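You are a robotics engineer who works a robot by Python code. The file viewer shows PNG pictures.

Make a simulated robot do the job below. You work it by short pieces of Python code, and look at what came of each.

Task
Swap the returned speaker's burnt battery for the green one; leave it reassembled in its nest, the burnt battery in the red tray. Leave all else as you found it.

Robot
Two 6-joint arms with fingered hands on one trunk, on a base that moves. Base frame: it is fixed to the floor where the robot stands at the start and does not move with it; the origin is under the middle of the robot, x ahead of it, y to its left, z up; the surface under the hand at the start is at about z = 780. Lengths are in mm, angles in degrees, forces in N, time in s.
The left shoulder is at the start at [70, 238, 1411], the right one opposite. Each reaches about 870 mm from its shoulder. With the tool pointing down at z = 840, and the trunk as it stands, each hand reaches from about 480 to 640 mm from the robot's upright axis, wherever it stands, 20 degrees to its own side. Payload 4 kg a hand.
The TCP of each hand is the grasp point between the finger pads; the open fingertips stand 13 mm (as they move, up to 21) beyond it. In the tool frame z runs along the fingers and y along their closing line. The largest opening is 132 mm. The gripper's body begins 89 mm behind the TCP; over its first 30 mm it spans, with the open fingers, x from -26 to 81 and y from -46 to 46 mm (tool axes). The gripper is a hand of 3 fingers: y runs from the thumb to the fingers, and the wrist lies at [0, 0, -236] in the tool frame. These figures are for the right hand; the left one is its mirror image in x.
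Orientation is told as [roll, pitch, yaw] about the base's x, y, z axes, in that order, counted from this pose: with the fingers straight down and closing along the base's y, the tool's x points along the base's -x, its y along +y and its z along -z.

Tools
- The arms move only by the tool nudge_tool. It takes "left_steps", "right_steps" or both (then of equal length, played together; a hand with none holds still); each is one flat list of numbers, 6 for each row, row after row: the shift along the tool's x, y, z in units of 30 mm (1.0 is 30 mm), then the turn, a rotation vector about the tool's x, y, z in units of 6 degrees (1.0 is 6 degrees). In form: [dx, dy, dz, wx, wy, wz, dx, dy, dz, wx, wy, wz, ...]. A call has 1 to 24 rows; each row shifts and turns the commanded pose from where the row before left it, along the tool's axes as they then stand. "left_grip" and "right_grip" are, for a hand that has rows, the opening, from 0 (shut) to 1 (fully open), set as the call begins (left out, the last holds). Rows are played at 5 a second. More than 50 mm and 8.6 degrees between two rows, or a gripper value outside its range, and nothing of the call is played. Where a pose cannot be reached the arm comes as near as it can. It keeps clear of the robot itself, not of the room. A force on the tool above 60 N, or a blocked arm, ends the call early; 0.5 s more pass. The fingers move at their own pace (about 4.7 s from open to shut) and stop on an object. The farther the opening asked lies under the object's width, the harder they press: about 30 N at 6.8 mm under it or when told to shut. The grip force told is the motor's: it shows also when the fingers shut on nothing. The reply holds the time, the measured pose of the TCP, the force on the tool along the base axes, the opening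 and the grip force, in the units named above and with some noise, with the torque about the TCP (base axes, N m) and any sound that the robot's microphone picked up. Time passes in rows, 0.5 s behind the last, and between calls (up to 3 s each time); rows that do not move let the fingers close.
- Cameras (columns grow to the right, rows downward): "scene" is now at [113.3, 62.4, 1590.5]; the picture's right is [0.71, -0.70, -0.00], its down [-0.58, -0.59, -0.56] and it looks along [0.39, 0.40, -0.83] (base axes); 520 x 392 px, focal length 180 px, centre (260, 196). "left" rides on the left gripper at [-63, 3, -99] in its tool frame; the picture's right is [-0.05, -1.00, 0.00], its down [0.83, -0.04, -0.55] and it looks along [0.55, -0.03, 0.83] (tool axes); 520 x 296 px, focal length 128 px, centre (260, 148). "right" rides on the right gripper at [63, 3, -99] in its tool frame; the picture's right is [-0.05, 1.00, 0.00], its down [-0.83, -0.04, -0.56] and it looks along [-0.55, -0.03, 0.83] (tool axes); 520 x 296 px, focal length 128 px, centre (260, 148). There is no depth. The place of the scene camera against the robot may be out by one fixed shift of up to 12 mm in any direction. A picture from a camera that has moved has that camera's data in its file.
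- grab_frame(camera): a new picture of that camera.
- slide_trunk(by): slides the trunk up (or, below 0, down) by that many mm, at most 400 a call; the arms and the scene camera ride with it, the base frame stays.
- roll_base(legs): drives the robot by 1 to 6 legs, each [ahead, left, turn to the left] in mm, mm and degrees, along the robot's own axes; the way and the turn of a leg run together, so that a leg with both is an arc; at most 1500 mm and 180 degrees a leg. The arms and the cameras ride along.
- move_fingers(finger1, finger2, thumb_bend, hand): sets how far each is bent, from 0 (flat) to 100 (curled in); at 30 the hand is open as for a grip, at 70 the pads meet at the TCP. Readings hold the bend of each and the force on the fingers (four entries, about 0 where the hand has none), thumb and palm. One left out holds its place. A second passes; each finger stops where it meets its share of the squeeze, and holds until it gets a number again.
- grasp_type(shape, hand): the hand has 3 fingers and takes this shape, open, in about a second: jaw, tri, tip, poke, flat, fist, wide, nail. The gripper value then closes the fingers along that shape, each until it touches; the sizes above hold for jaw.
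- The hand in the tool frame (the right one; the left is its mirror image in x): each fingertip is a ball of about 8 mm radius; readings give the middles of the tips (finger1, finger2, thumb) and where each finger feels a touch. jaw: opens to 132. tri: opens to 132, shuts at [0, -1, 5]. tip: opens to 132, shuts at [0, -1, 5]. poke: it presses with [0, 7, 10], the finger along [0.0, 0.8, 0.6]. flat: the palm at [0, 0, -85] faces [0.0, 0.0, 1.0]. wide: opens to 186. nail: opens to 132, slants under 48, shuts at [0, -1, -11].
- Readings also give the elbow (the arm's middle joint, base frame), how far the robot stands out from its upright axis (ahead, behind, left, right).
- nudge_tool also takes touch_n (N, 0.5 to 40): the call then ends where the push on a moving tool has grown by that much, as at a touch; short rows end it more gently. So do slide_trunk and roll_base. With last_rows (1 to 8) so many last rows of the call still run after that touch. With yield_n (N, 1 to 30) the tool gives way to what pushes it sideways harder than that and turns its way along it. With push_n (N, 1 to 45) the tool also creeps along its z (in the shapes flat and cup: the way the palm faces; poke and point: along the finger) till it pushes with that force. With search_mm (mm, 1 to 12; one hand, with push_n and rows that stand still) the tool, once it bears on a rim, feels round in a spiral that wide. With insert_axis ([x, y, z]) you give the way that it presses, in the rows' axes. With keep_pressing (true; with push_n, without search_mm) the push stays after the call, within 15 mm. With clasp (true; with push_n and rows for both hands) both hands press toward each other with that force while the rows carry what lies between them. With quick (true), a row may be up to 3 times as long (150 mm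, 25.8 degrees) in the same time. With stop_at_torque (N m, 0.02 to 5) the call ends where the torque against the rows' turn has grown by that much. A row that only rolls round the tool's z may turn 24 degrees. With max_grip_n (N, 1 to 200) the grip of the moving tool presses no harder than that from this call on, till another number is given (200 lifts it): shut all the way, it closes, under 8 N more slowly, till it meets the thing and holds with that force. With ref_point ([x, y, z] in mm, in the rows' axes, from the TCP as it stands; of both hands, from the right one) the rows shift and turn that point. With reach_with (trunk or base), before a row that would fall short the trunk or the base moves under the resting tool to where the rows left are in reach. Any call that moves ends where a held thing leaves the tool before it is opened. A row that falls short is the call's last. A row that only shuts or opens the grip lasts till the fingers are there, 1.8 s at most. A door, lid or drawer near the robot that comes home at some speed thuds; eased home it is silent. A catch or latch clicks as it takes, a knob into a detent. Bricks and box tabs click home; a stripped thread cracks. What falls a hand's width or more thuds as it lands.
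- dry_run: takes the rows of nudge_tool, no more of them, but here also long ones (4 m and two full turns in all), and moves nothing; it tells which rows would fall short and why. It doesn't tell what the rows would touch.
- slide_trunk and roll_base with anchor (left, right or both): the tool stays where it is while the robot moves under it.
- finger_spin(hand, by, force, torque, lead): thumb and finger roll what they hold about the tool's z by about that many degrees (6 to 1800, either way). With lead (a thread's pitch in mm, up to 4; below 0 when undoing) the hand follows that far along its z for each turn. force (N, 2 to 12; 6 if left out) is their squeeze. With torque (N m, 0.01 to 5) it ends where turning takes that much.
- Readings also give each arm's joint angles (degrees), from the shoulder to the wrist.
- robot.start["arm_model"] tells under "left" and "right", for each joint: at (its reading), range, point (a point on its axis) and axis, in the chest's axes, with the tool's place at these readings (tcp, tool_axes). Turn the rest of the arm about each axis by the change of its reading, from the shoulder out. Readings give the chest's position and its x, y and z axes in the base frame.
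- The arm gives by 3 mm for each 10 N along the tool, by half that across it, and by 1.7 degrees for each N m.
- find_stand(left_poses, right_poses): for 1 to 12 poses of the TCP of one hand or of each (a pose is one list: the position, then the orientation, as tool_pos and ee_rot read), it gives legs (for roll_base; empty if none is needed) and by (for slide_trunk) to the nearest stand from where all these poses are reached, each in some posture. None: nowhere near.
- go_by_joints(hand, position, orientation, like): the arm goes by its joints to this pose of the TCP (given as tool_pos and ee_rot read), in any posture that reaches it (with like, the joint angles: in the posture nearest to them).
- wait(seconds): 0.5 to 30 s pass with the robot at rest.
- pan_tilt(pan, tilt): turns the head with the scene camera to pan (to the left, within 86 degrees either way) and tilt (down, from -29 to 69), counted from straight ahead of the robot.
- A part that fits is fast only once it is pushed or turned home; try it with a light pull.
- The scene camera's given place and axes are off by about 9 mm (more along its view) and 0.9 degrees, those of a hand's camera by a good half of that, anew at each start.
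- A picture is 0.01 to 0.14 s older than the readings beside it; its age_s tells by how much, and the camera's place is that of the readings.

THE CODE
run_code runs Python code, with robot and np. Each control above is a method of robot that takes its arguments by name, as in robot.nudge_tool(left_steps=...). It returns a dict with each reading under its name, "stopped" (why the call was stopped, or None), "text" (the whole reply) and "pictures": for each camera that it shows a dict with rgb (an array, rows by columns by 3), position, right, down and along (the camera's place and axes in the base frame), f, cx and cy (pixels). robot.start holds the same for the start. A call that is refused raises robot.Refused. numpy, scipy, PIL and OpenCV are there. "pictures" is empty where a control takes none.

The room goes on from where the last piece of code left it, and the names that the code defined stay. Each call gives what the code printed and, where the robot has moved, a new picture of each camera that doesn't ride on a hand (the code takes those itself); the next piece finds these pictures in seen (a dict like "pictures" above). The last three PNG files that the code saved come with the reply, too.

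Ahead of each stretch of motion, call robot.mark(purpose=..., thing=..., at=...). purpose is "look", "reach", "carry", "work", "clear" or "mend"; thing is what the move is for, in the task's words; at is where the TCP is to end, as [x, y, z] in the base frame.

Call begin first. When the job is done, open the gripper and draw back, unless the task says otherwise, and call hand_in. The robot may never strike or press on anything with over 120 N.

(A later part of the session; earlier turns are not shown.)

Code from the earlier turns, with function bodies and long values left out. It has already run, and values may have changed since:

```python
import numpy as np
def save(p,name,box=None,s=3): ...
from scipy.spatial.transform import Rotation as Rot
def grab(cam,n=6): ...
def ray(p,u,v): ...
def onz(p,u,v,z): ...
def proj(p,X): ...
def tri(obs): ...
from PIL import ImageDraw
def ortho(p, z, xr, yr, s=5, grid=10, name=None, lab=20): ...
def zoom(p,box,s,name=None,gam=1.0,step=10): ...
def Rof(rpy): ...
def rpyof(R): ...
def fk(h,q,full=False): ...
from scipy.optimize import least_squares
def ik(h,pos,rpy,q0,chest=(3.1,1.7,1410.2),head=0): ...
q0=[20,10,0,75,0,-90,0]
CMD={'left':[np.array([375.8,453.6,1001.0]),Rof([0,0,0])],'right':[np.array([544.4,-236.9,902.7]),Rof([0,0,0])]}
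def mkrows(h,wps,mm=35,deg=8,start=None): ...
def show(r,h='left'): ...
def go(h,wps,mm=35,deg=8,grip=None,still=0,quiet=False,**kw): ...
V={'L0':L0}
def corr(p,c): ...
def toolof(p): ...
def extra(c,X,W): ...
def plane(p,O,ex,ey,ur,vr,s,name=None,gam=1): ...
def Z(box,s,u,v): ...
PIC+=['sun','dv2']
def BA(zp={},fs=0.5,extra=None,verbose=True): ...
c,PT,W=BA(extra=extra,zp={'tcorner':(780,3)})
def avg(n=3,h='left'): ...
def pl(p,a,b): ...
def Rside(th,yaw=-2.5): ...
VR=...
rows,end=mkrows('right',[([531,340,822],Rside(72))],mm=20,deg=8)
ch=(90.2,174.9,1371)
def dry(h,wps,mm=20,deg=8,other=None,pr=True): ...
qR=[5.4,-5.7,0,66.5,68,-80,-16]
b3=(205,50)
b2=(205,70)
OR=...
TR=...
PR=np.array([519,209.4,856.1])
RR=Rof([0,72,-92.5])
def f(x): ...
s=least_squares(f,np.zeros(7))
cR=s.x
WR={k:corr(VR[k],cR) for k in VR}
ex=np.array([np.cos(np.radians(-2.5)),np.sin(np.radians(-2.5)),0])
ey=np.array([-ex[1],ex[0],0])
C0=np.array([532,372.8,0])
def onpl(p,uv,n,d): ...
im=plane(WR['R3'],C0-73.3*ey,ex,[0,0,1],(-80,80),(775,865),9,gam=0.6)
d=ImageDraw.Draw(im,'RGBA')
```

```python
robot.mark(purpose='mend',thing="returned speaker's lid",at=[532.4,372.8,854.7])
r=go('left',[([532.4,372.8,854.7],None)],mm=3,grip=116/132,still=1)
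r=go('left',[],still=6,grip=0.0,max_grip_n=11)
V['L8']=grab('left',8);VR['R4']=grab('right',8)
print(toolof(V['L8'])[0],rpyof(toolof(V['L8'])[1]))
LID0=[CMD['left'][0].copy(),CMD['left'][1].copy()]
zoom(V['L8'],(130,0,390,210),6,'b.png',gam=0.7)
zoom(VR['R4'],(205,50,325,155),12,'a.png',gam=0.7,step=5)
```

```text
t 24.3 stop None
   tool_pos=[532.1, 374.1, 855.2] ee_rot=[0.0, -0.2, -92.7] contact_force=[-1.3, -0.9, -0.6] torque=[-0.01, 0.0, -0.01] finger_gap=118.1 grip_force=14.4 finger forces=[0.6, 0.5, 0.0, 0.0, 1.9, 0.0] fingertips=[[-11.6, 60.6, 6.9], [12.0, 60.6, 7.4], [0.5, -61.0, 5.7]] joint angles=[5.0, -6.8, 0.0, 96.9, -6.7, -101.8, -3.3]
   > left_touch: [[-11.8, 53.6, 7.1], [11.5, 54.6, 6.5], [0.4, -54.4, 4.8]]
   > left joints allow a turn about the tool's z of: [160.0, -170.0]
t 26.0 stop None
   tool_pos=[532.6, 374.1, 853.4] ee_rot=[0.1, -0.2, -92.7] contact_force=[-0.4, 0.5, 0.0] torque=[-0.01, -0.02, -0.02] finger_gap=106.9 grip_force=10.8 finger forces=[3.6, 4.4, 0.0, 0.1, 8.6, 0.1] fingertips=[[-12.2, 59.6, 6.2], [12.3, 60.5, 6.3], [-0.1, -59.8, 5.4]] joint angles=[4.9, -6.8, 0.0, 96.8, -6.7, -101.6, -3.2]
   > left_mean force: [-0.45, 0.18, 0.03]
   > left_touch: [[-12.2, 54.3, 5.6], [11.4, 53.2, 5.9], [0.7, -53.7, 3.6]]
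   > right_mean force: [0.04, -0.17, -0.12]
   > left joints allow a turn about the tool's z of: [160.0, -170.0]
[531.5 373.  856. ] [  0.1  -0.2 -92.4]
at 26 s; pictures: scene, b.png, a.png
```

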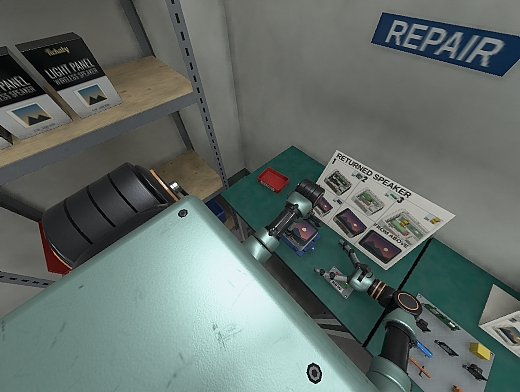

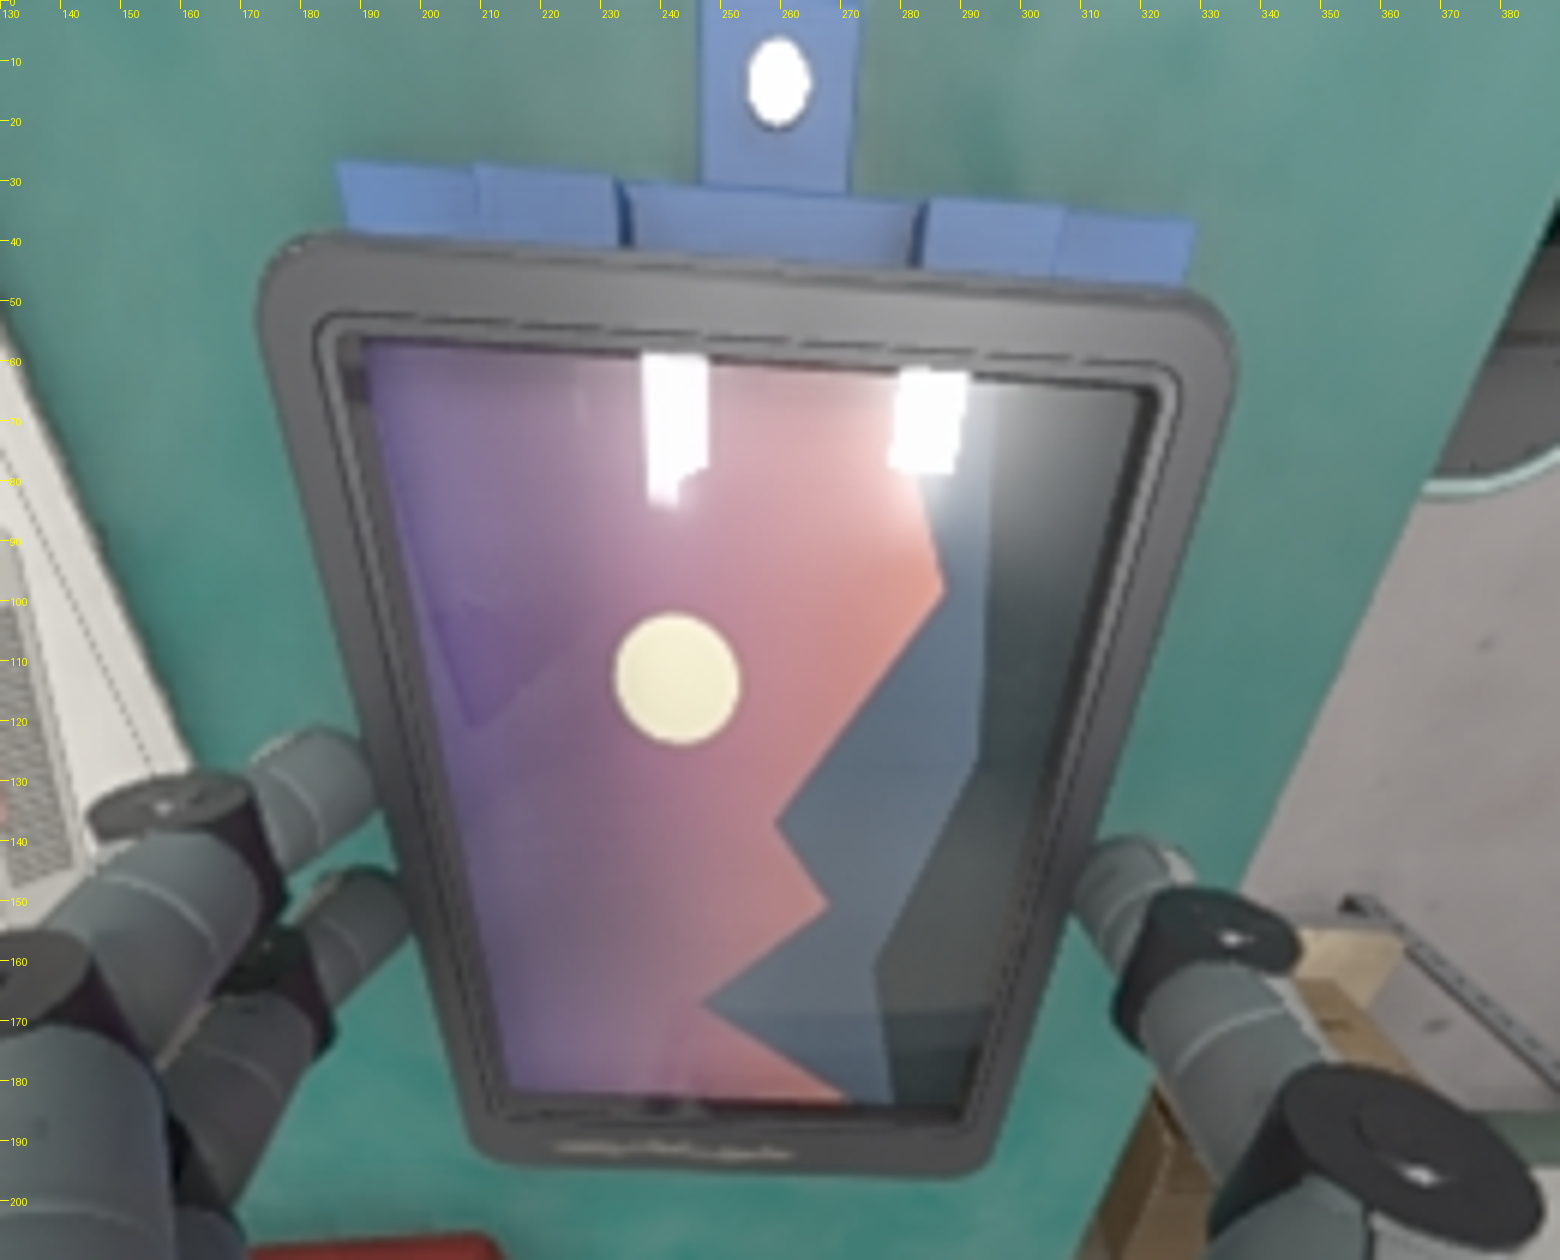

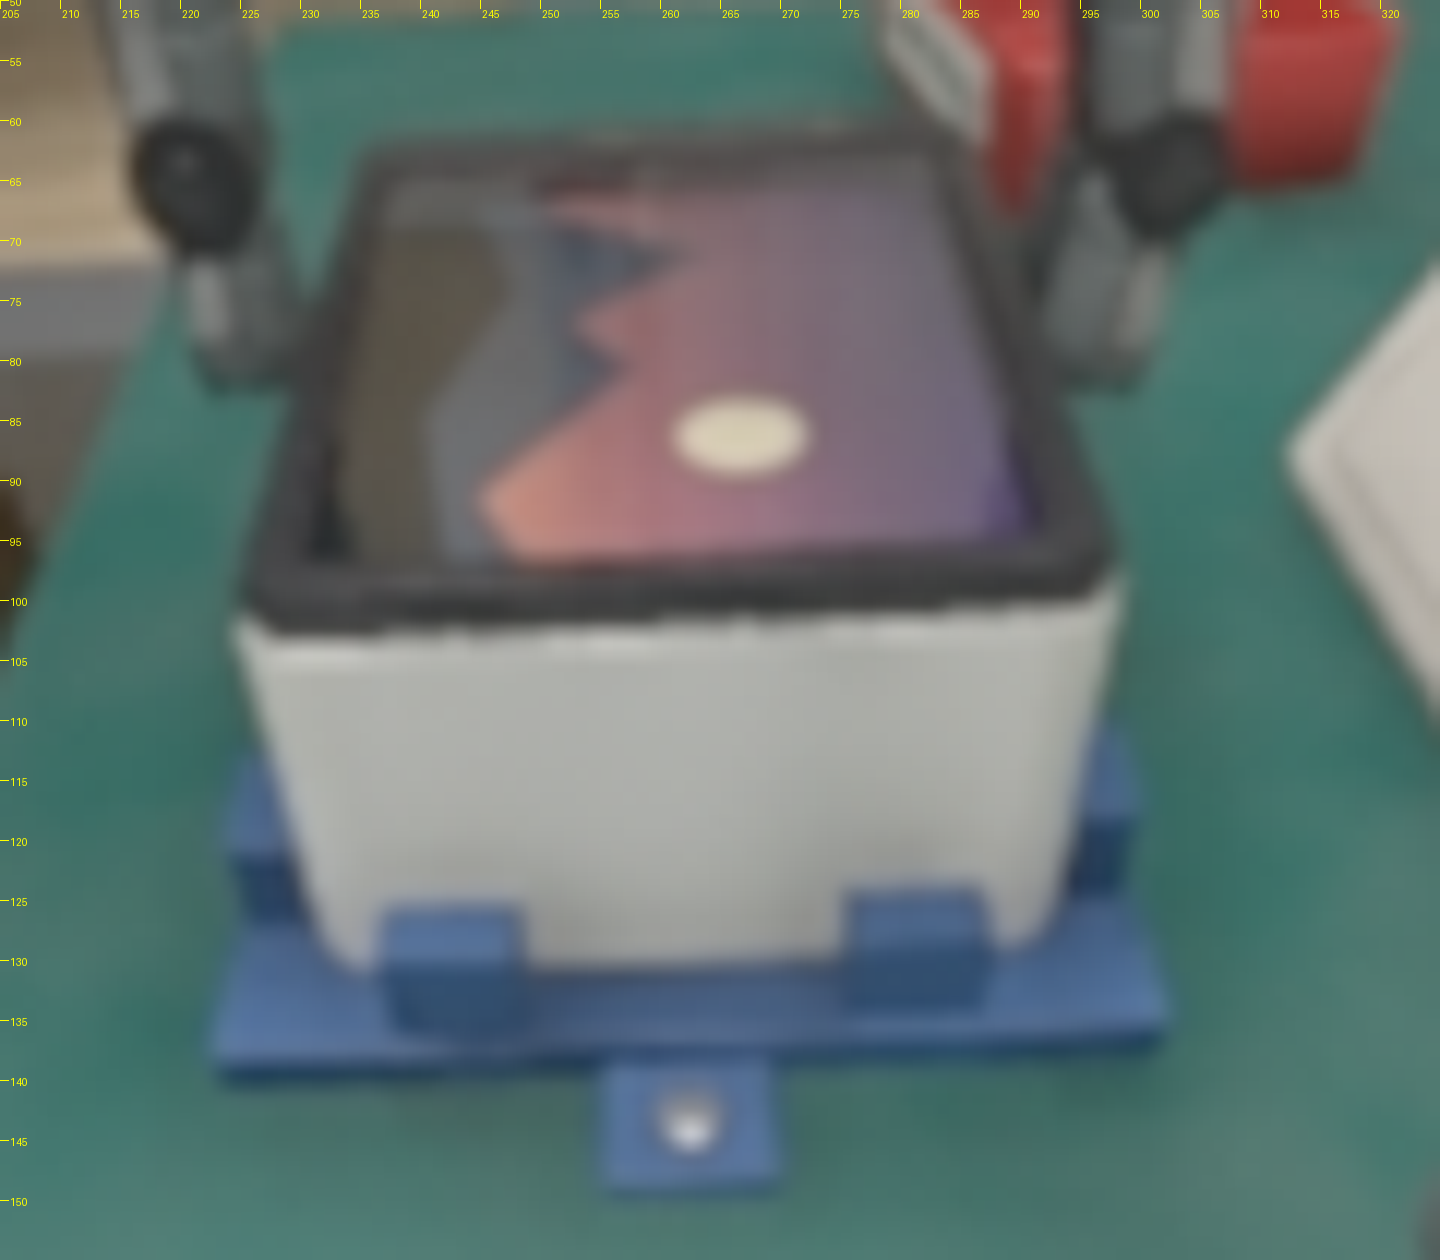

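```python
robot.mark(purpose='work',thing="returned speaker's lid",at=[532.4,372.8,862])
r=go('left',[([532.4,372.8,862.2],None)],mm=1.5,still=3)
V['L9']=grab('left',8);VR['R5']=grab('right',8)
zoom(VR['R5'],(205,50,325,155),12,'a.png',gam=0.7,step=5)
```

```text
t 27.7 stop None
   tool_pos=[532.8, 373.4, 861.6] ee_rot=[-0.1, -0.2, -92.7] contact_force=[-0.5, 0.6, -4.2] torque=[0.01, 0.01, 0.01] finger_gap=106.6 grip_force=10.7 finger forces=[3.8, 4.2, 0.0, 0.0, 8.4, 0.0] fingertips=[[-12.2, 59.6, 6.2], [12.3, 60.5, 6.3], [-0.1, -59.8, 5.4]] joint angles=[5.2, -7.0, 0.0, 98.0, -6.9, -103.1, -3.4]
   > left_mean force: [-0.24, -0.14, -4.03]
   > left_touch: [[-11.6, 53.9, 6.3], [10.6, 54.2, 6.1], [0.1, -53.6, 3.9]]
   > right_mean force: [0.41, -0.02, 0.03]
   > left joints allow a turn about the tool's z of: [160.0, -170.0]
at 28 s; pictures: scene, a.png
```

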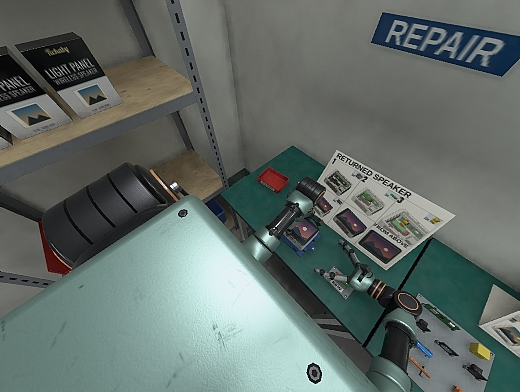

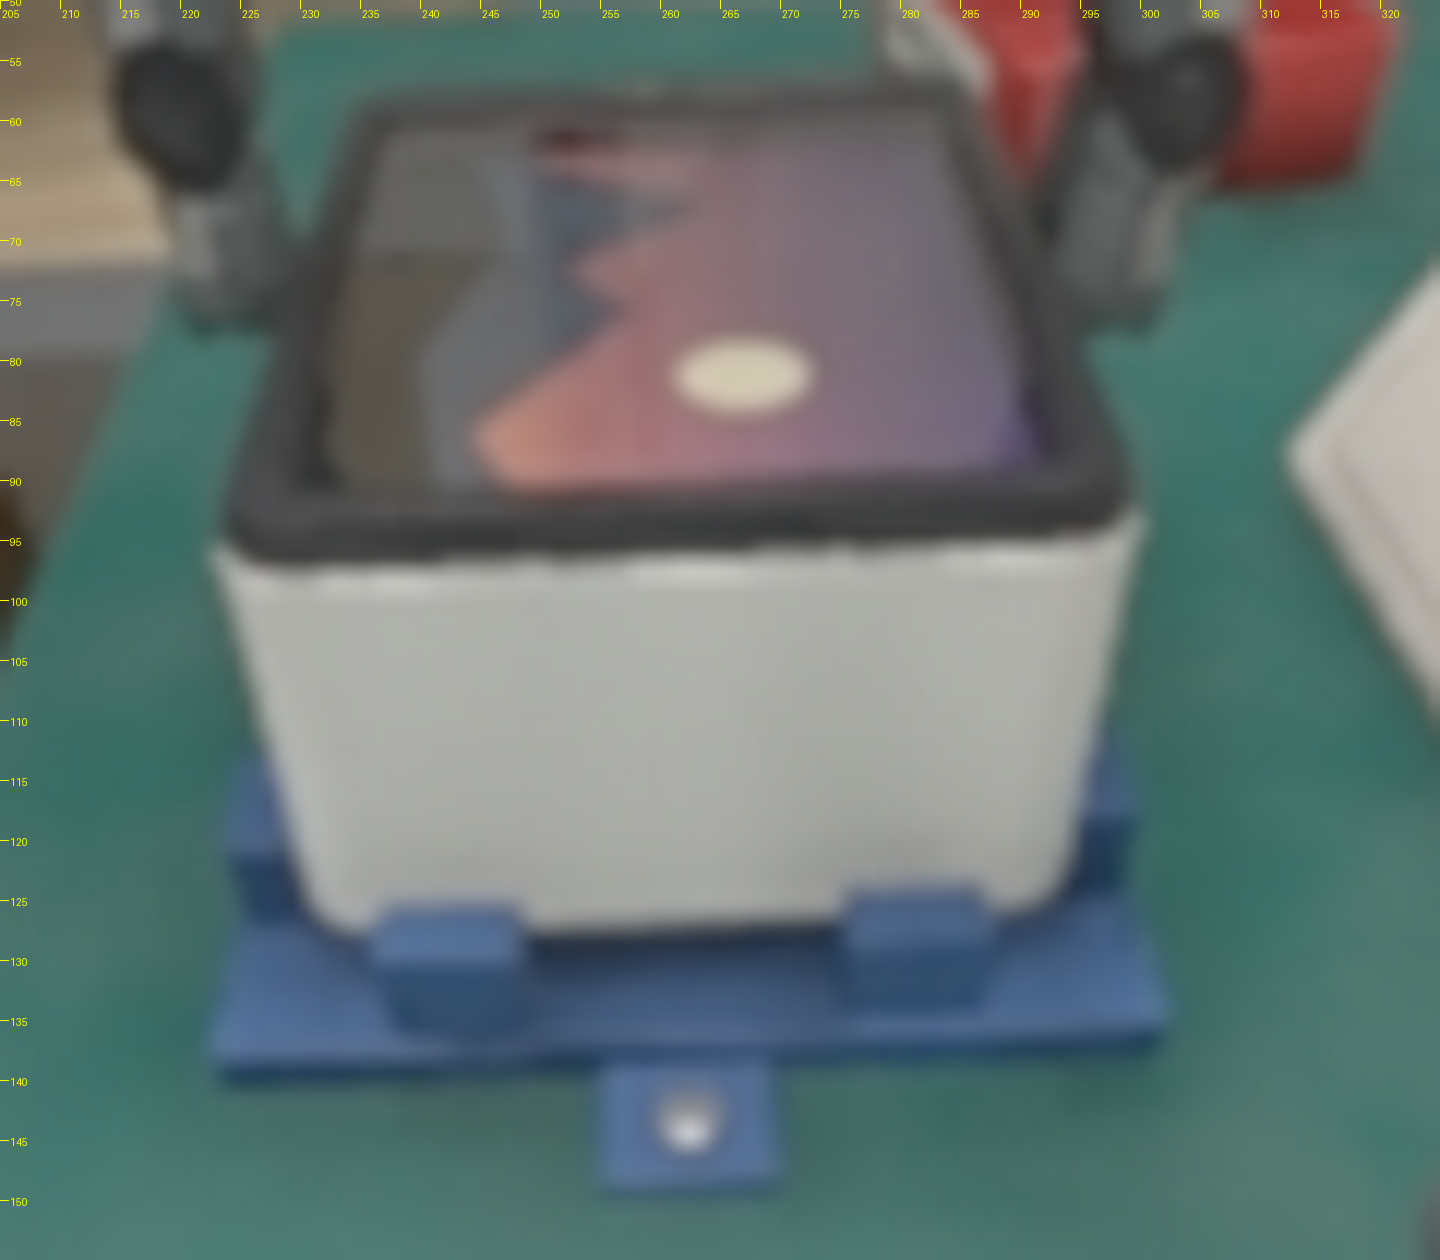

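```python
robot.mark(purpose='mend',thing="returned speaker",at=[532.4,372.8,854])
r=go('left',[([532.4,372.8,853.6],None)],mm=3,still=2)
def overlay(p,box,s,balls=[],lines=[],name=None,gam=0.7,step=10):
    im=zoom(p,box,s,gam=gam,step=step);d=ImageDraw.Draw(im,'RGBA')
    T=lambda X:[tuple(q) for q in (proj(p,X)-np.array(box[:2]))*s]
    for Cc,rad in balls:
        v=np.array(Cc)-p['position'];v/=np.linalg.norm(v);a_=np.cross(v,[0.3,0.2,1]);a_/=np.linalg.norm(a_);b_=np.cross(v,a_)
        t=np.linspace(0,2*np.pi,40)[:,None];d.line(T(np.array(Cc)+rad*(np.cos(t)*a_+np.sin(t)*b_)),fill=(255,255,0,200))
    for L in lines: d.line(T(np.array(L)),fill=(0,255,255,200))
    if name: im.save(name)
    return im
def rect(z,hx=52.6,hy=73,C=None):
    C=C0 if C is None else C
    return [C+ex*a_*hx+ey*b_*hy+[0,0,z] for a_,b_ in [(1,1),(1,-1),(-1,-1),(-1,1),(1,1)]]
Rl=Rof([0,-0.15,-92.6])
overlay(WR['R3'],(205,50,325,155),12,[(np.array([532.6,370.8,850.3])+Rl@np.array(t),8) for t in [[-11.6,73.7,5.5],[-0.1,-75.4,3.8]]],[rect(850),rect(845,53.7,74)],'a.png')
overlay(corr(V['L8'],c),(150,100,360,190),7,[(np.array([532.2,373.3,854.7])+Rl@np.array(t),8) for t in [[-12.2,59.6,6.2],[12.3,60.5,6.3],[-0.1,-59.8,5.4]]],[rect(850)],'b.png')
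overlay(corr(V['L7'],c),(150,100,360,190),7,[(toolof(V['L7'])[0]+toolof(V['L7'])[1]@np.array(t),8) for t in [[-11.6,73.7,5.5],[12.1,73.9,6.3],[-0.1,-75.4,3.8]]],[rect(850)],'c.png')
```

```text
t 28.8 stop None
   tool_pos=[532.9, 373.9, 853.5] ee_rot=[0.0, -0.2, -92.7] contact_force=[0.1, -0.3, -4.4] torque=[-0.03, 0.0, -0.02] finger_gap=106.6 grip_force=11.3 finger forces=[4.0, 4.4, 0.0, 0.0, 8.1, 0.1] fingertips=[[-12.2, 59.6, 6.2], [12.3, 60.5, 6.3], [-0.1, -59.8, 5.4]] joint angles=[4.9, -6.8, 0.0, 97.0, -6.6, -101.7, -3.3]
   > left_mean force: [-0.14, -0.04, -3.9]
   > left_touch: [[-12.1, 54.9, 5.5], [11.3, 54.5, 6.1], [-0.1, -54.2, 4.1]]
   > right_mean force: [-0.2, -0.06, 0.14]
   > left joints allow a turn about the tool's z of: [160.0, -170.0]
at 29 s; pictures: scene, a.png, b.png, c.png
```

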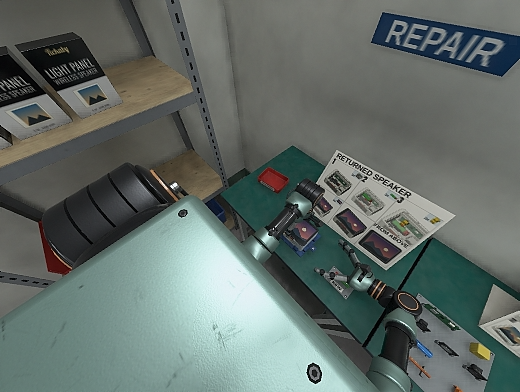

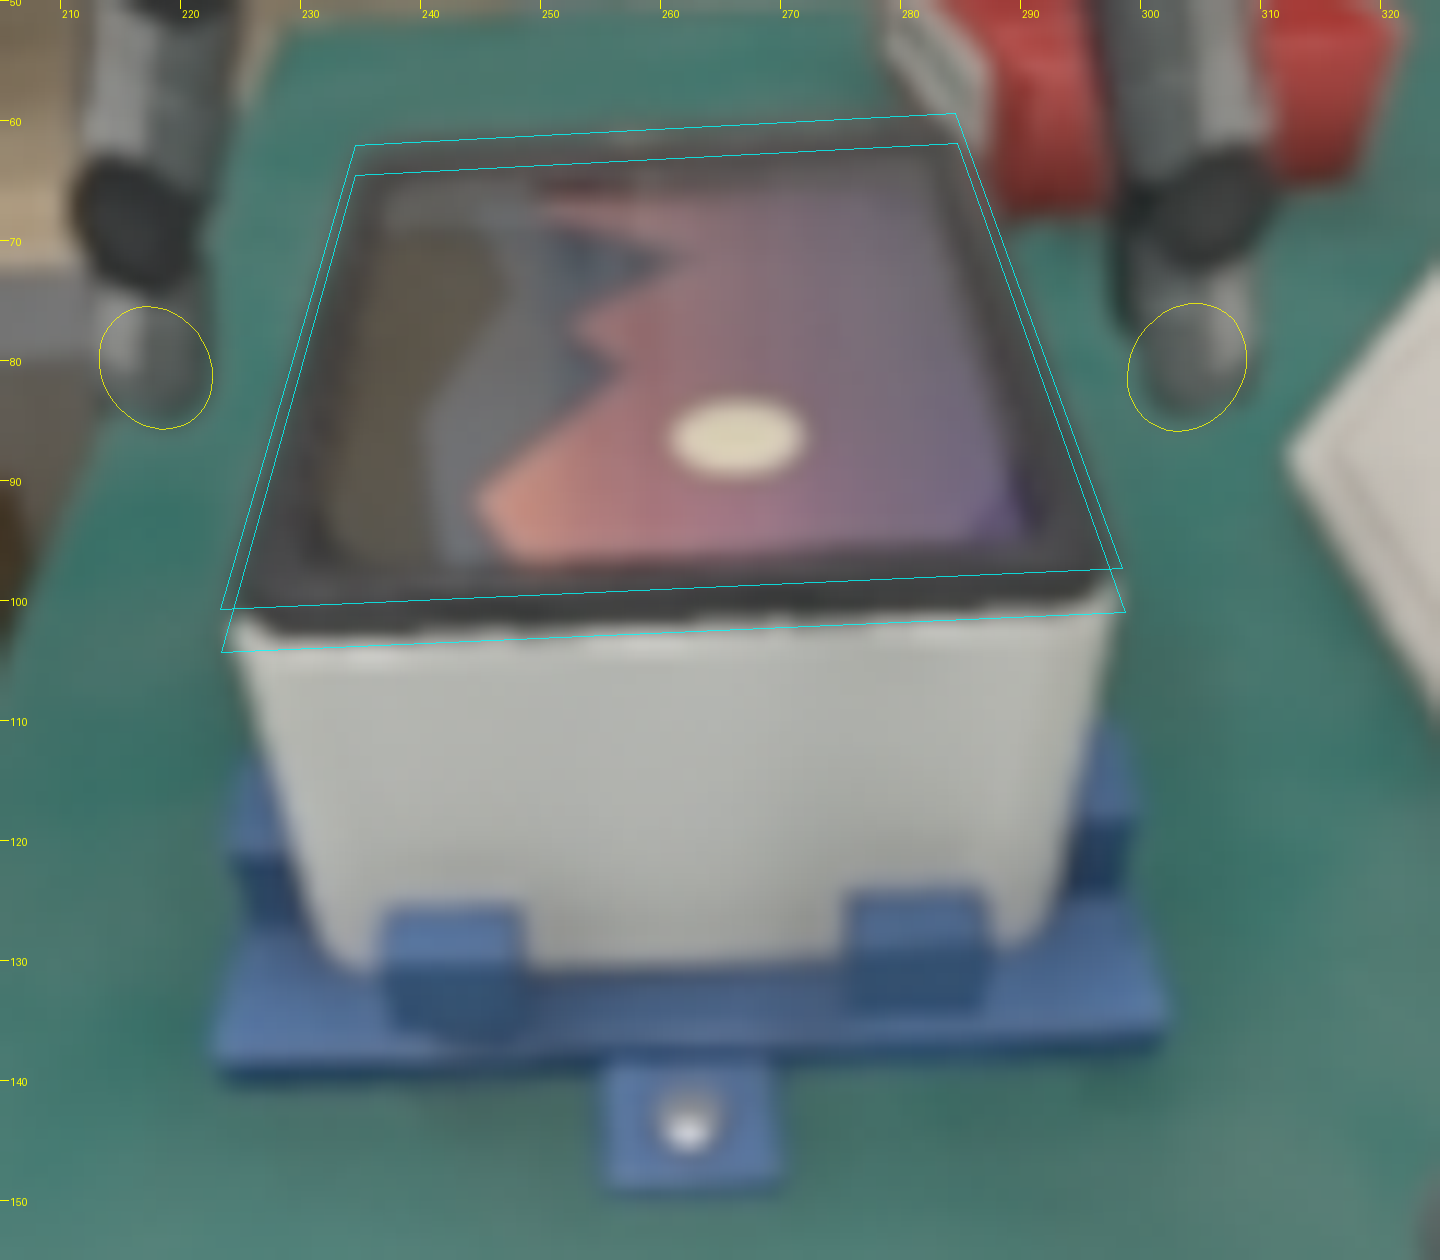

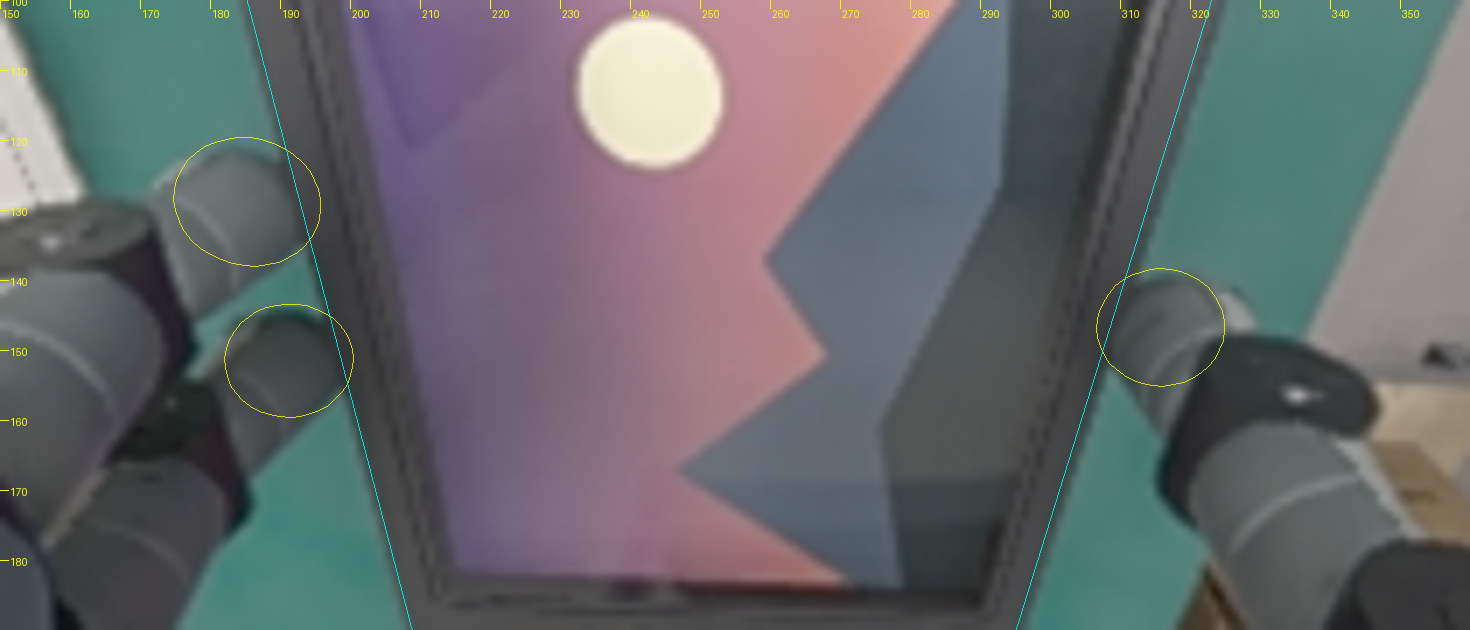

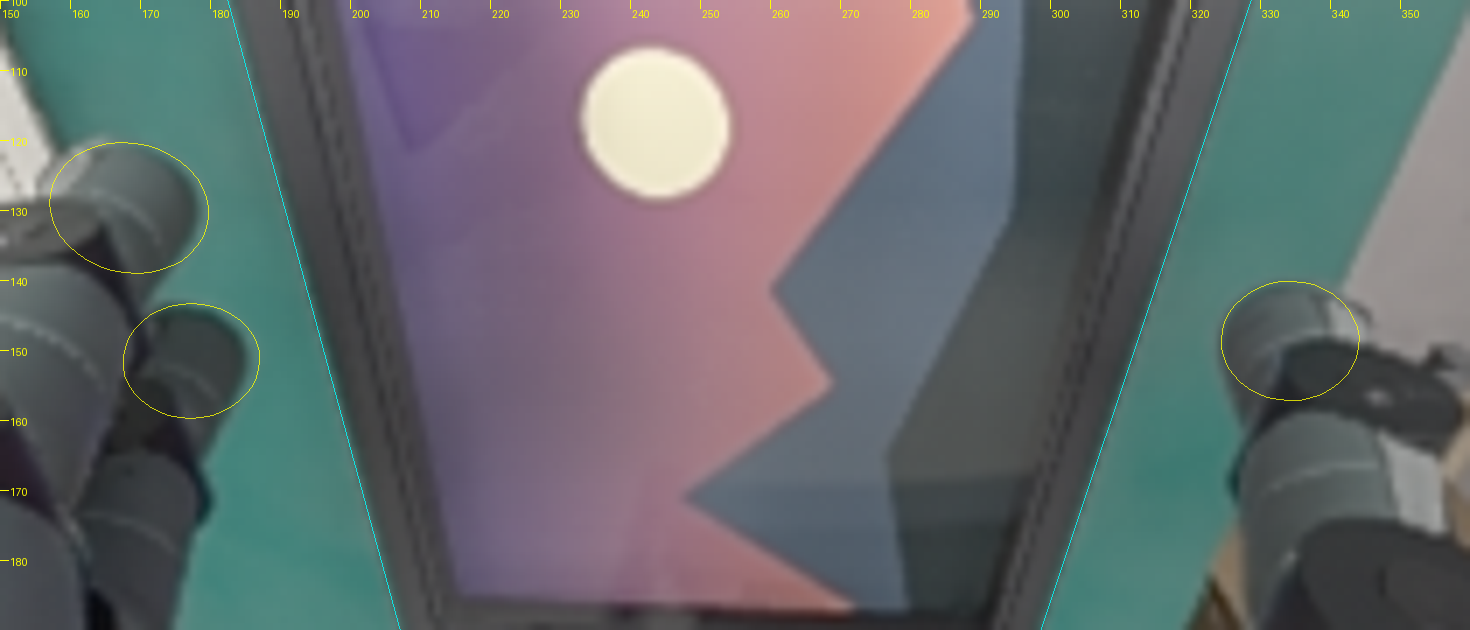

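```python
# fast wrist-based IK
def ikq(h,pos,R,st,q=None):
    return ik(h,pos,rpyof(R) if np.ndim(R)==2 else R,q if q is not None else ([20,0,0,60,0,-90,0] if h=='left' else [15,-5,0,50,65,-75,-15]),chest=(st[0],st[1],st[3]),head=st[2])
def wr(h,pos,R,st):
    R=R if np.ndim(R)==2 else Rof(R)
    w=np.array(pos)-236*R[:,2];C=Rot.from_euler('z',st[2],degrees=True).as_matrix()
    w=C.T@(w-[st[0],st[1],st[3]]);sg=1 if h=='left' else -1
    w=w-[67,sg*237.7-1.4,0.5];D=np.linalg.norm(w);a_,b_=321.8,318.1
    d=(D*D+a_*a_-b_*b_)/(2*a_)
    return D,np.degrees(np.arcsin(np.clip(sg*w[1]/d,-1,1)))
print(wr('right',(519,245,856),Rside(72),(90.2,174.9,0,1371)),wr('left',(532,355,850),[0,0,-92.5],(90.2,174.9,0,1371)),wr('right',(400,252,750),Rside(72),(90.2,174.9,0,1371)))
from scipy.optimize import minimize
for nm,rp,th in [('grip',(529.6,316,821),78),('grip',(529.6,314,821),83),('push',(528,287,825),76)]:
  for cz in (1280,1330,1371):
    def cost(x):
        st=(*x,cz);Dr,rr=wr('right',rp,Rside(th),st)
        L=[wr('left',p,[0,0,-92.5],st) for p in [(532,373,854),(532,373,870),(525,388,805),(525,388,880)]]
        return -min(rr,*[l[1] for l in L])+0.2*max(0,Dr-620)+0.2*max(0,max(l[0] for l in L)-620)
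    s=min([minimize(cost,x0,method='Nelder-Mead',options=dict(initial_simplex=np.array(x0)+np.array([[0,0,0],[20,0,0],[0,20,0],[0,0,3]]))) for x0 in ([0,150,8],[0,200,1],[20,100,15])],key=lambda s:s.fun)
    st=(*s.x,cz);print(nm,th,np.array(st),round(s.fun,1))
    print('   R',*ikq('right',rp,Rside(th),st)[:2])
    for p in [(532,373,854),(525,388,805),(525,388,890)]: print('   L',p,*ikq('left',p,[0,0,-92.5],st)[:2])
```

```text
(np.float64(571.8388714487752), np.float64(-9.55674970593712)) (np.float64(474.49312956037625), np.float64(-9.147840605678274)) (np.float64(603.060658817512), np.float64(-9.305261332450353))
grip 78 [ -15.6   76.    15.2 1280. ] 10.4
   R [ 28.1 -10.6   0.   38.8  78.1 -61.1 -19. ] 0.0
   L (532, 373, 854) [  39.9  -10.7    0.    60.6   -8.3 -101.   -12.3] 0.0
   L (525, 388, 805) [ 38.4  -8.4   0.   54.7  -6.5 -93.6 -12.8] 0.0
   L (525, 388, 890) [  40.2   -9.4    0.    67.    -7.4 -107.6  -13.8] 0.0
grip 78 [  36.7   93.3   14.1 1330. ] 10.9
   R [ 21.2 -11.1   0.   38.8  80.  -61.1 -26.6] 0.0
   L (532, 373, 854) [  26.3  -11.3    0.    73.6  -10.2 -100.3  -13.4] 0.0
   L (525, 388, 805) [ 25.2  -8.5   0.   67.   -7.6 -92.5 -13.3] 0.0
   L (525, 388, 890) [  26.5  -10.     0.    80.2   -9.2 -107.   -14.8] 0.0
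grip 78 [  91.5  112.    12.7 1371. ] 11.4
   R [ 14.7 -11.6   0.   38.8  81.3 -61.7 -33.7] 0.0
   L (532, 373, 854) [ 13.7 -11.9   0.   84.3 -11.6 -98.2 -14. ] 0.0
   L (525, 388, 805) [ 13.   -8.6   0.   76.9  -8.3 -90.2 -13.3] 0.0
   L (525, 388, 890) [  13.7  -10.5    0.    91.3  -10.5 -105.   -15.4] 0.0
grip 83 [   3.    81.4   14.5 1280. ] 10.4
   R [ 25.4 -10.6   0.   38.8  84.1 -63.4 -24.3] 0.0
   L (532, 373, 854) [  35.1  -10.8    0.    68.7   -9.  -104.3  -13. ] 0.0
   L (525, 388, 805) [ 33.2  -8.3   0.   63.5  -6.9 -97.  -13.3] 0.0
   L (525, 388, 890) [  35.9   -9.3    0.    74.6   -8.  -110.7  -14.3] 0.0
grip 83 [  61.2   99.7   13.3 1330. ] 11.0
   R [ 18.2 -11.2   0.   38.8  85.5 -64.2 -32.1] 0.0
   L (532, 373, 854) [  20.8  -11.5    0.    81.9  -11.  -103.   -14.1] 0.0
   L (525, 388, 805) [ 19.4  -8.4   0.   75.6  -7.9 -95.3 -13.7] 0.0
   L (525, 388, 890) [  21.4  -10.     0.    88.1   -9.8 -109.6  -15.4] 0.0
grip 83 [ 123.9  119.7   11.6 1371. ] 11.6
   R [ 11.1 -11.8   0.   38.8  86.2 -65.5 -39.5] 0.0
   L (532, 373, 854) [   6.9  -12.2    0.    93.1  -12.2 -100.   -14.7] 0.0
   L (525, 388, 805) [  6.   -8.4   0.   85.9  -8.3 -92.  -13.5] 0.0
   L (525, 388, 890) [   7.1  -10.6    0.    99.8  -10.9 -106.9  -15.9] 0.0
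push 76 [ -34.6   87.6   12.5 1280. ] 8.7
   R [ 29.9  -8.9   0.   38.8  75.6 -64.5 -16.5] 0.0
   L (532, 373, 854) [  41.7   -9.     0.    57.9   -6.7 -100.   -10.1] 0.0
   L (525, 388, 805) [ 40.2  -6.8   0.   52.   -5.1 -92.5 -10.8] 0.0
   L (525, 388, 890) [  41.7   -7.6    0.    64.7   -5.9 -106.7  -11.6] 0.0
push 76 [  14.5  101.2   11.7 1330. ] 9.1
   R [ 23.3  -9.3   0.   38.8  77.3 -64.  -23.6] 0.0
   L (532, 373, 854) [ 28.8  -9.4   0.   70.1  -8.3 -99.3 -10.9] 0.0
   L (525, 388, 805) [ 27.8  -6.9   0.   63.3  -6.  -91.4 -11.1] 0.0
   L (525, 388, 890) [  28.8   -8.     0.    77.    -7.2 -106.1  -12.3] 0.0
push 76 [  65.2  115.8   10.6 1371. ] 9.5
   R [ 17.3  -9.7   0.   38.8  78.7 -64.  -30.2] 0.0
   L (532, 373, 854) [ 17.2  -9.9   0.   79.9  -9.4 -97.3 -11.3] 0.0
   L (525, 388, 805) [ 16.6  -6.9   0.   72.3  -6.6 -89.2 -11. ] 0.0
   L (525, 388, 890) [  17.    -8.4    0.    87.1   -8.2 -104.2  -12.6] 0.0
at 29 s; pictures: none, as the robot has not moved
```

```python
for x,z in [(640,900),(720,950)]:
    t=dry('left',[((x,400,z),None,500),((x,300,z),None,5)],mm=5,pr=False)
    import re
    k=int(re.search(r'row (\d+)',t).group(1));y=400-5*(k-2);print(t[:130]);print(x,y,z,ik('left',(x,y,z),[0,0,-92.5],q0,chest=ch)[0],wr('left',(x,y,z),[0,0,-92.5],(90.2,174.9,0,1371)))
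def Rtilt(tau,yaw=-2.5):
    # left hand, closing along the speaker's short side, wrist leaning to +y by tau
    return Rot.from_euler('z',yaw,degrees=True).as_matrix()@Rot.from_euler('x',-tau,degrees=True).as_matrix()@Rof([0,0,-90])
print(Rtilt(10)[:,2])
for nm,rp,th,ly,tau,tb in [('grip',(529.6,316,821),78,398,4,8),('grip',(529.6,316,821),78,405,5,10),('grip',(529.6,316,821),78,420,0,9),('push',(528,287,825),76,398,0,3)]:
  for cz in (1330,1371):
    LP=[((532,ly,854),tau),((532,ly,875),tau),((525,388,805),tb),((525,388,880),tb)]
    def cost(x):
        st=(*x,cz);Dr,rr=wr('right',rp,Rside(th),st)
        L=[wr('left',p,Rtilt(t),st) for p,t in LP]
        return -min(rr,*[l[1] for l in L])+0.2*max(0,Dr-622)+0.2*max(0,max(l[0] for l in L)-620)
    s=min([minimize(cost,x0,method='Nelder-Mead',options=dict(initial_simplex=np.array(x0)+np.array([[0,0,0],[20,0,0],[0,20,0],[0,0,3]]))) for x0 in ([0,150,8],[0,200,1],[20,100,15])],key=lambda s:s.fun)
    st=(*s.x,cz);print(nm,th,ly,tau,tb,np.array(st),round(s.fun,1),'tray',wr('left',(650,620,830),Rtilt(0),st))
    s=minimize(lambda x:cost([*x,0]),[50,250],method='Nelder-Mead');st=(*s.x,0,cz);print('     heading 0',np.array(st),round(s.fun,1),'tray',wr('left',(650,620,830),Rtilt(0),st))
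```

```text
left hand would fall short: row 18, 19, 20, 21 (row 18: the arm would meet the robot's body; short by 4.0 mm and 0.0 degrees; the 
640 320 900 [  26.7  -12.1    0.    73.7  -10.9 -100.9    0.9] (np.float64(544.8610189763991), np.float64(-11.311943725021434))
Traceback (most recent call last):
  File "code26", line 5, in <module>
    k=int(re.search(r'row (\d+)',t).group(1));y=400-5*(k-2);print(t[:130]);print(x,y,z,ik('left',(x,y,z),[0,0,-92.5],q0,chest=ch)[0],wr('left',(x,y,z),[0,0,-92.5],(90.2,174.9,0,1371)))
          ^^^^^^^^^^^^^^^^^^^^^^^^^^^^^^^
AttributeError: 'NoneType' object has no attribute 'group'
at 29 s; pictures: scene
```

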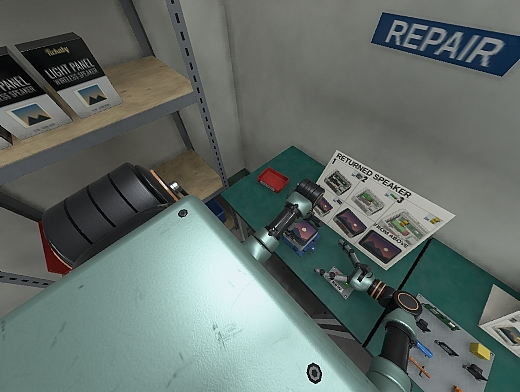

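```python
import re
for x,z in [(580,850),(640,900),(680,900),(700,920),(720,950),(745,1000),(760,1050)]:
    t=dry('left',[((x,400,z),None,500),((x,350,z),None,500),((x,196,z),None,7)],pr=False)
    m=re.search(r'row (\d+)',t)
    if not m: print(x,z,t);continue
    k=int(m.group(1));sh=float(re.search(r'short by ([\d.]+)',t).group(1));y=350-7*(k-2)+sh
    print(x,y,z,ik('left',(x,y,z),[0,0,-92.5],q0,chest=ch)[0],t[t.index('('):][:70])
for x,z in [(560,860),(600,900),(640,920),(660,950),(690,1000)]:
    t=dry('right',[((x,180,z),None,500),((x,230,z),None,500),((x,384,z),None,7)],pr=False)
    m=re.search(r'row (\d+)',t)
    if not m: print(x,z,t);continue
    k=int(m.group(1));sh=float(re.search(r'short by ([\d.]+)',t).group(1));y=230+7*(k-2)-sh
    print(x,y,z,ik('right',(x,y,z),rpyof(Rside(72)),qR,chest=ch)[0],t[t.index('('):][:70])
```

```text
580 346.0 850 [ 14.   -9.8   0.   83.5  -9.5 -97.8  -1.4] (row 4: the arm would meet the robot's body; short by 10.0 mm and 0.0 
640 318.0 900 [  26.8  -12.3    0.    73.6  -11.1 -100.8    1. ] (row 8: the arm would meet the robot's body; short by 10.0 mm and 0.0 
680 274.0 900 [ 37.  -15.3   0.   56.1 -12.1 -94.1   6. ] (row 14: the arm would meet the robot's body; short by 8.0 mm and 0.0 
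700 248.0 920 [ 43.7 -17.1   0.   47.5 -12.2 -92.5   9. ] (row 17: the arm would meet the robot's body; short by 3.0 mm and 0.0 
720 217.0 950 [ 52.9 -19.1   0.   35.9 -11.3 -90.4  12.9] (row 22: the arm would meet the robot's body; short by 7.0 mm and 0.0 
745 1000 every row is in reach
760 204.0 1050 [ 76.2 -18.9   0.   10.8  -4.3 -87.3  16.1] (row 24: the arm is stretched; short by 8.0 mm and 0.0 degrees; the la
560 250.0 860 [ 15.   -9.6   0.   53.2  65.9 -75.8 -18. ] (row 6: the arm would meet the robot's body; short by 8.0 mm and 0.0 d
600 255.0 900 [ 20.6 -10.2   0.   53.   64.7 -77.  -12.6] (row 7: the arm would meet the robot's body; short by 10.0 mm and 0.0 
640 300.0 920 [ 32.1 -13.7   0.   37.4  64.5 -71.4 -14.7] (row 13: the arm would meet the robot's body; short by 7.0 mm and 0.0 
660 309.0 950 [ 35.5 -14.6   0.   37.3  63.5 -71.7 -11.2] (row 14: the arm would meet the robot's body; short by 5.0 mm and 0.0 
690 332.0 1000 [ 42.8 -16.6   0.   33.6  62.5 -70.8  -6.7] (row 18: the arm would meet the robot's body; short by 10.0 mm and 0.0
at 29 s; pictures: scene
```

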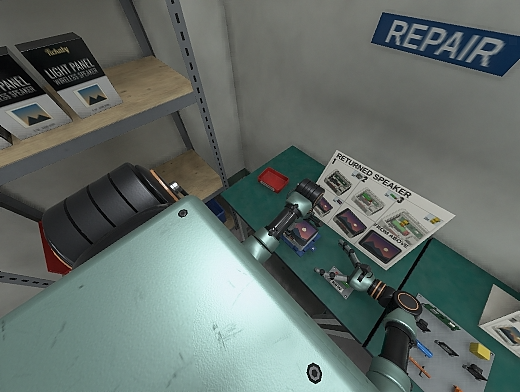

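```python
def arm(h,pos,R,st):
    R=R if np.ndim(R)==2 else Rof(R)
    C=Rot.from_euler('z',st[2],degrees=True).as_matrix();sg=1 if h=='left' else -1
    w=C.T@(np.array(pos)-236*R[:,2]-[st[0],st[1],st[3]])-[67,sg*237.7-1.4,0.5]
    D=np.linalg.norm(w);a_,b_=321.8,317.0
    al=np.arccos(np.clip((D*D+a_*a_-b_*b_)/(2*a_*D),-1,1))+np.radians(5.46)
    d,e=D*np.cos(al),D*np.sin(al);ro=np.arcsin(np.clip(sg*w[1]/d,-1,1))
    pi=np.degrees(np.arctan2(w[0],-w[2])-np.arctan2(e,d*np.cos(ro)))
    lim=np.interp(pi,[-15,0,15,20.6,26.8,32,37,43,53,65],[-8.5,-9.6,-9.6,-10.2,-12.2,-13.6,-15.1,-16.7,-19,-21])
    return np.array([D,pi,np.degrees(ro),np.degrees(ro)-lim])
print(arm('left',(680,274,900),[0,0,-92.5],(90.2,174.9,0,1371)),arm('right',(640,300,920),Rside(72),(90.2,174.9,0,1371)))
def Rtilt(tau,yaw=-2.5):
    return Rot.from_euler('z',yaw,degrees=True).as_matrix()@Rot.from_euler('x',-tau,degrees=True).as_matrix()@Rof([0,0,-90])
RL=Rtilt(0)
rp=(530.2,330,822);th=74
LP=[(532,373,854),(532,373,880),(525,385,805),(525,385,890)]
for cz in (1230,1260,1290,1320):
  for hd in (0,8,16):
    def cost(x):
        st=(*x,hd,cz);R_=arm('right',rp,Rside(th),st);L=np.array([arm('left',p,RL,st) for p in LP])
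        return -min(R_[3],L[:,3].min())+0.5*max(0,R_[0]-622)+0.5*max(0,L[:,0].max()-620)
    s=minimize(cost,[0,200-8*hd],method='Nelder-Mead',options=dict(initial_simplex=np.array([0,200-8*hd])+np.array([[0,0],[20,0],[0,20]])))
    st=(*s.x,hd,cz);print(np.array(st),'margin',round(-s.fun,1),'wristpitch',ikq('left',(525,385,890),RL,st)[0][5].round(),'park',arm('left',(500,575,795),RL,st)[0].round(),'tray',arm('left',(660,630,830),RL,st)[0].round())
print('phase 2')
for st in [(-10,-10,0,1290),(-10,0,-8,1290),(-20,60,-12,1290),(-30,100,-15,1290),(-20,150,-20,1290),(0,200,-25,1290),(0,200,-28,1260),(60,220,-32,1290)]:
    print(st,'new',arm('left',(503,122,797),RL,st),arm('left',(503,122,870),RL,st),'bay',arm('left',(525,385,805),RL,st),'park',arm('left',(500,575,795),RL,st))
```

```text
[589.6  37.  -15.3  -0.2] [621.8  32.2 -13.7  -0.1]
[ -51.6  224.1    0.  1230. ] margin 3.5 wristpitch -115.0 park 536.0 tray 687.0
[ -68.8  159.6    8.  1230. ] margin 5.2 wristpitch -112.0 park 597.0 tray 750.0
[ -63.2   99.    16.  1230. ] margin 5.1 wristpitch -106.0 park 641.0 tray 795.0
[ -28.3  218.2    0.  1260. ] margin 1.8 wristpitch -115.0 park 529.0 tray 674.0
[ -45.2  156.6    8.  1260. ] margin 3.6 wristpitch -111.0 park 588.0 tray 736.0
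[ -52.3   93.6   16.  1260. ] margin 4.9 wristpitch -104.0 park 644.0 tray 794.0
[  -1.7  211.8    0.  1290. ] margin 0.1 wristpitch -115.0 park 522.0 tray 661.0
[ -17.8  152.5    8.  1290. ] margin 1.7 wristpitch -110.0 park 578.0 tray 721.0
[ -27.5   91.5   16.  1290. ] margin 3.4 wristpitch -104.0 park 635.0 tray 781.0
[  28.7  205.8    0.  1320. ] margin -1.7 wristpitch -113.0 park 515.0 tray 647.0
[  13.3  149.     8.  1320. ] margin -0.2 wristpitch -109.0 park 568.0 tray 705.0
[   4.4   90.3   16.  1320. ] margin 1.3 wristpitch -104.0 park 622.0 tray 763.0
phase 2
(-10, -10, 0, 1290) new [525.5  19.2 -15.   -4.9] [493.8  21.7 -17.2  -6.7] bay [553.6  25.   20.5  32.1] park [620.6  36.4  36.5  51.4]
(-10, 0, -8, 1290) new [498.   14.6  -7.1   2.5] [464.5  17.8  -8.2   1.7] bay [527.1  14.2  32.7  42.3] park [599.   18.2  48.4  58.4]
(-20, 60, -12, 1290) new [507.1  16.1 -10.3  -0.6] [474.2  19.1 -12.   -1.9] bay [509.   11.2  31.2  40.8] park [566.    5.7  52.2  61.8]
(-30, 100, -15, 1290) new [517.4  18.2 -11.4  -1.5] [485.3  20.9 -13.1  -2.8] bay [501.9  10.3  30.   39.6] park [548.1  -0.2  54.3  63.9]
(-20, 150, -20, 1290) new [511.6  16.7 -12.7  -2.9] [479.   19.5 -14.7  -4.6] bay [473.8   3.8  32.1  41.7] park [509.8 -17.8  64.5  73. ]
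(0, 200, -25, 1290) new [503.2  14.5 -14.9  -5.3] [470.   17.4 -17.4  -7.5] bay [441.6  -3.3  33.7  43. ] park [467.2 -48.7  90.   98.5]
(0, 200, -28, 1260) new [477.2  13.8 -12.2  -2.6] [447.   18.1 -14.1  -4.2] bay [417.4  -8.4  45.2  54.2] park [447.9 -49.2  90.   98.5]
(60, 220, -32, 1290) new [451.1   3.1 -17.   -7.4] [413.8   6.5 -20.7 -11.1] bay [377.2 -24.7  49.9  58.4] park [412.3 -65.5  90.   98.5]
at 29 s; pictures: none, as the robot has not moved
```

```python
st=(-42,130,12,1250)
print('R',arm('right',rp,Rside(th),st),[arm('left',p,RL,st) for p in LP],arm('left',(490,570,795),RL,st),ikq('left',(525,385,895),RL,st)[0])
for t in np.linspace(0,1,5):
    s_=np.array([90.2,174.9,0,1371])*(1-t)+t*np.array([*st[:3],1371]);print(arm('left',(532,373,852),RL,s_))
r=go('left',[([532.4,372.8,851.8],None)],still=2)
V['L10']=grab('left',8)
assert r['left_mean force'][2]>-2.5
r=go('left',[],still=2,grip=1.0)
```

```text
R [607.7  29.1  -9.9   2.9] [array([580.2,  42.9, -13.6,   3.1]), array([573.6,  44. , -13.9,   3. ]), array([589.2,  40.3, -11.6,   4.4]), array([564.6,  43.2, -12.8,   4. ])] [593.3  40.7   9.1  25.2] [  43.5  -12.9    0.    67.    -9.9 -111.1   -9.1]
[471.5   5.2  -6.9   2.7]
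[507.9  13.1  -8.    1.6]
[545.9  21.6  -9.2   1.3]
[585.1  31.3 -10.3   3.1]
[625.5  45.1 -11.4   5.8]
t 29.5 stop None
   tool_pos=[532.6, 373.8, 852.6] ee_rot=[0.1, -0.2, -92.6] contact_force=[-1.5, -0.2, 0.7] torque=[0.01, -0.02, -0.02] finger_gap=106.5 grip_force=11.2 finger forces=[3.4, 3.6, 0.0, 0.0, 8.6, 0.0] fingertips=[[-12.2, 59.6, 6.2], [12.3, 60.5, 6.3], [-0.1, -59.8, 5.4]] joint angles=[5.0, -6.7, 0.0, 96.6, -6.5, -101.4, -3.2]
   > left_mean force: [-1.63, 0.04, -0.46]
   > left_touch: [[-12.5, 54.1, 6.0], [10.8, 53.9, 6.2], [0.1, -53.8, 3.9]]
   > right_mean force: [-0.21, 0.03, -0.12]
   > left joints allow a turn about the tool's z of: [170.0, -170.0]
t 31.8 stop None
   tool_pos=[531.6, 373.5, 854.3] ee_rot=[0.0, -0.1, -92.7] contact_force=[-0.3, 0.3, -0.6] torque=[0.03, -0.01, -0.01] finger_gap=132.1 grip_force=0.1 finger forces=[0.1, 0.0, 0.0, 0.0, 0.0, 0.0] fingertips=[[-11.9, 74.4, 5.4], [11.8, 74.2, 5.1], [0.3, -75.0, 5.3]] joint angles=[4.9, -6.7, 0.0, 96.9, -6.6, -101.7, -3.3]
   > left_mean force: [0.02, -0.17, -0.76]
   > right_mean force: [-0.06, -0.01, 0.19]
   > left joints allow a turn about the tool's z of: [170.0, -170.0]
at 32 s; pictures: scene
```

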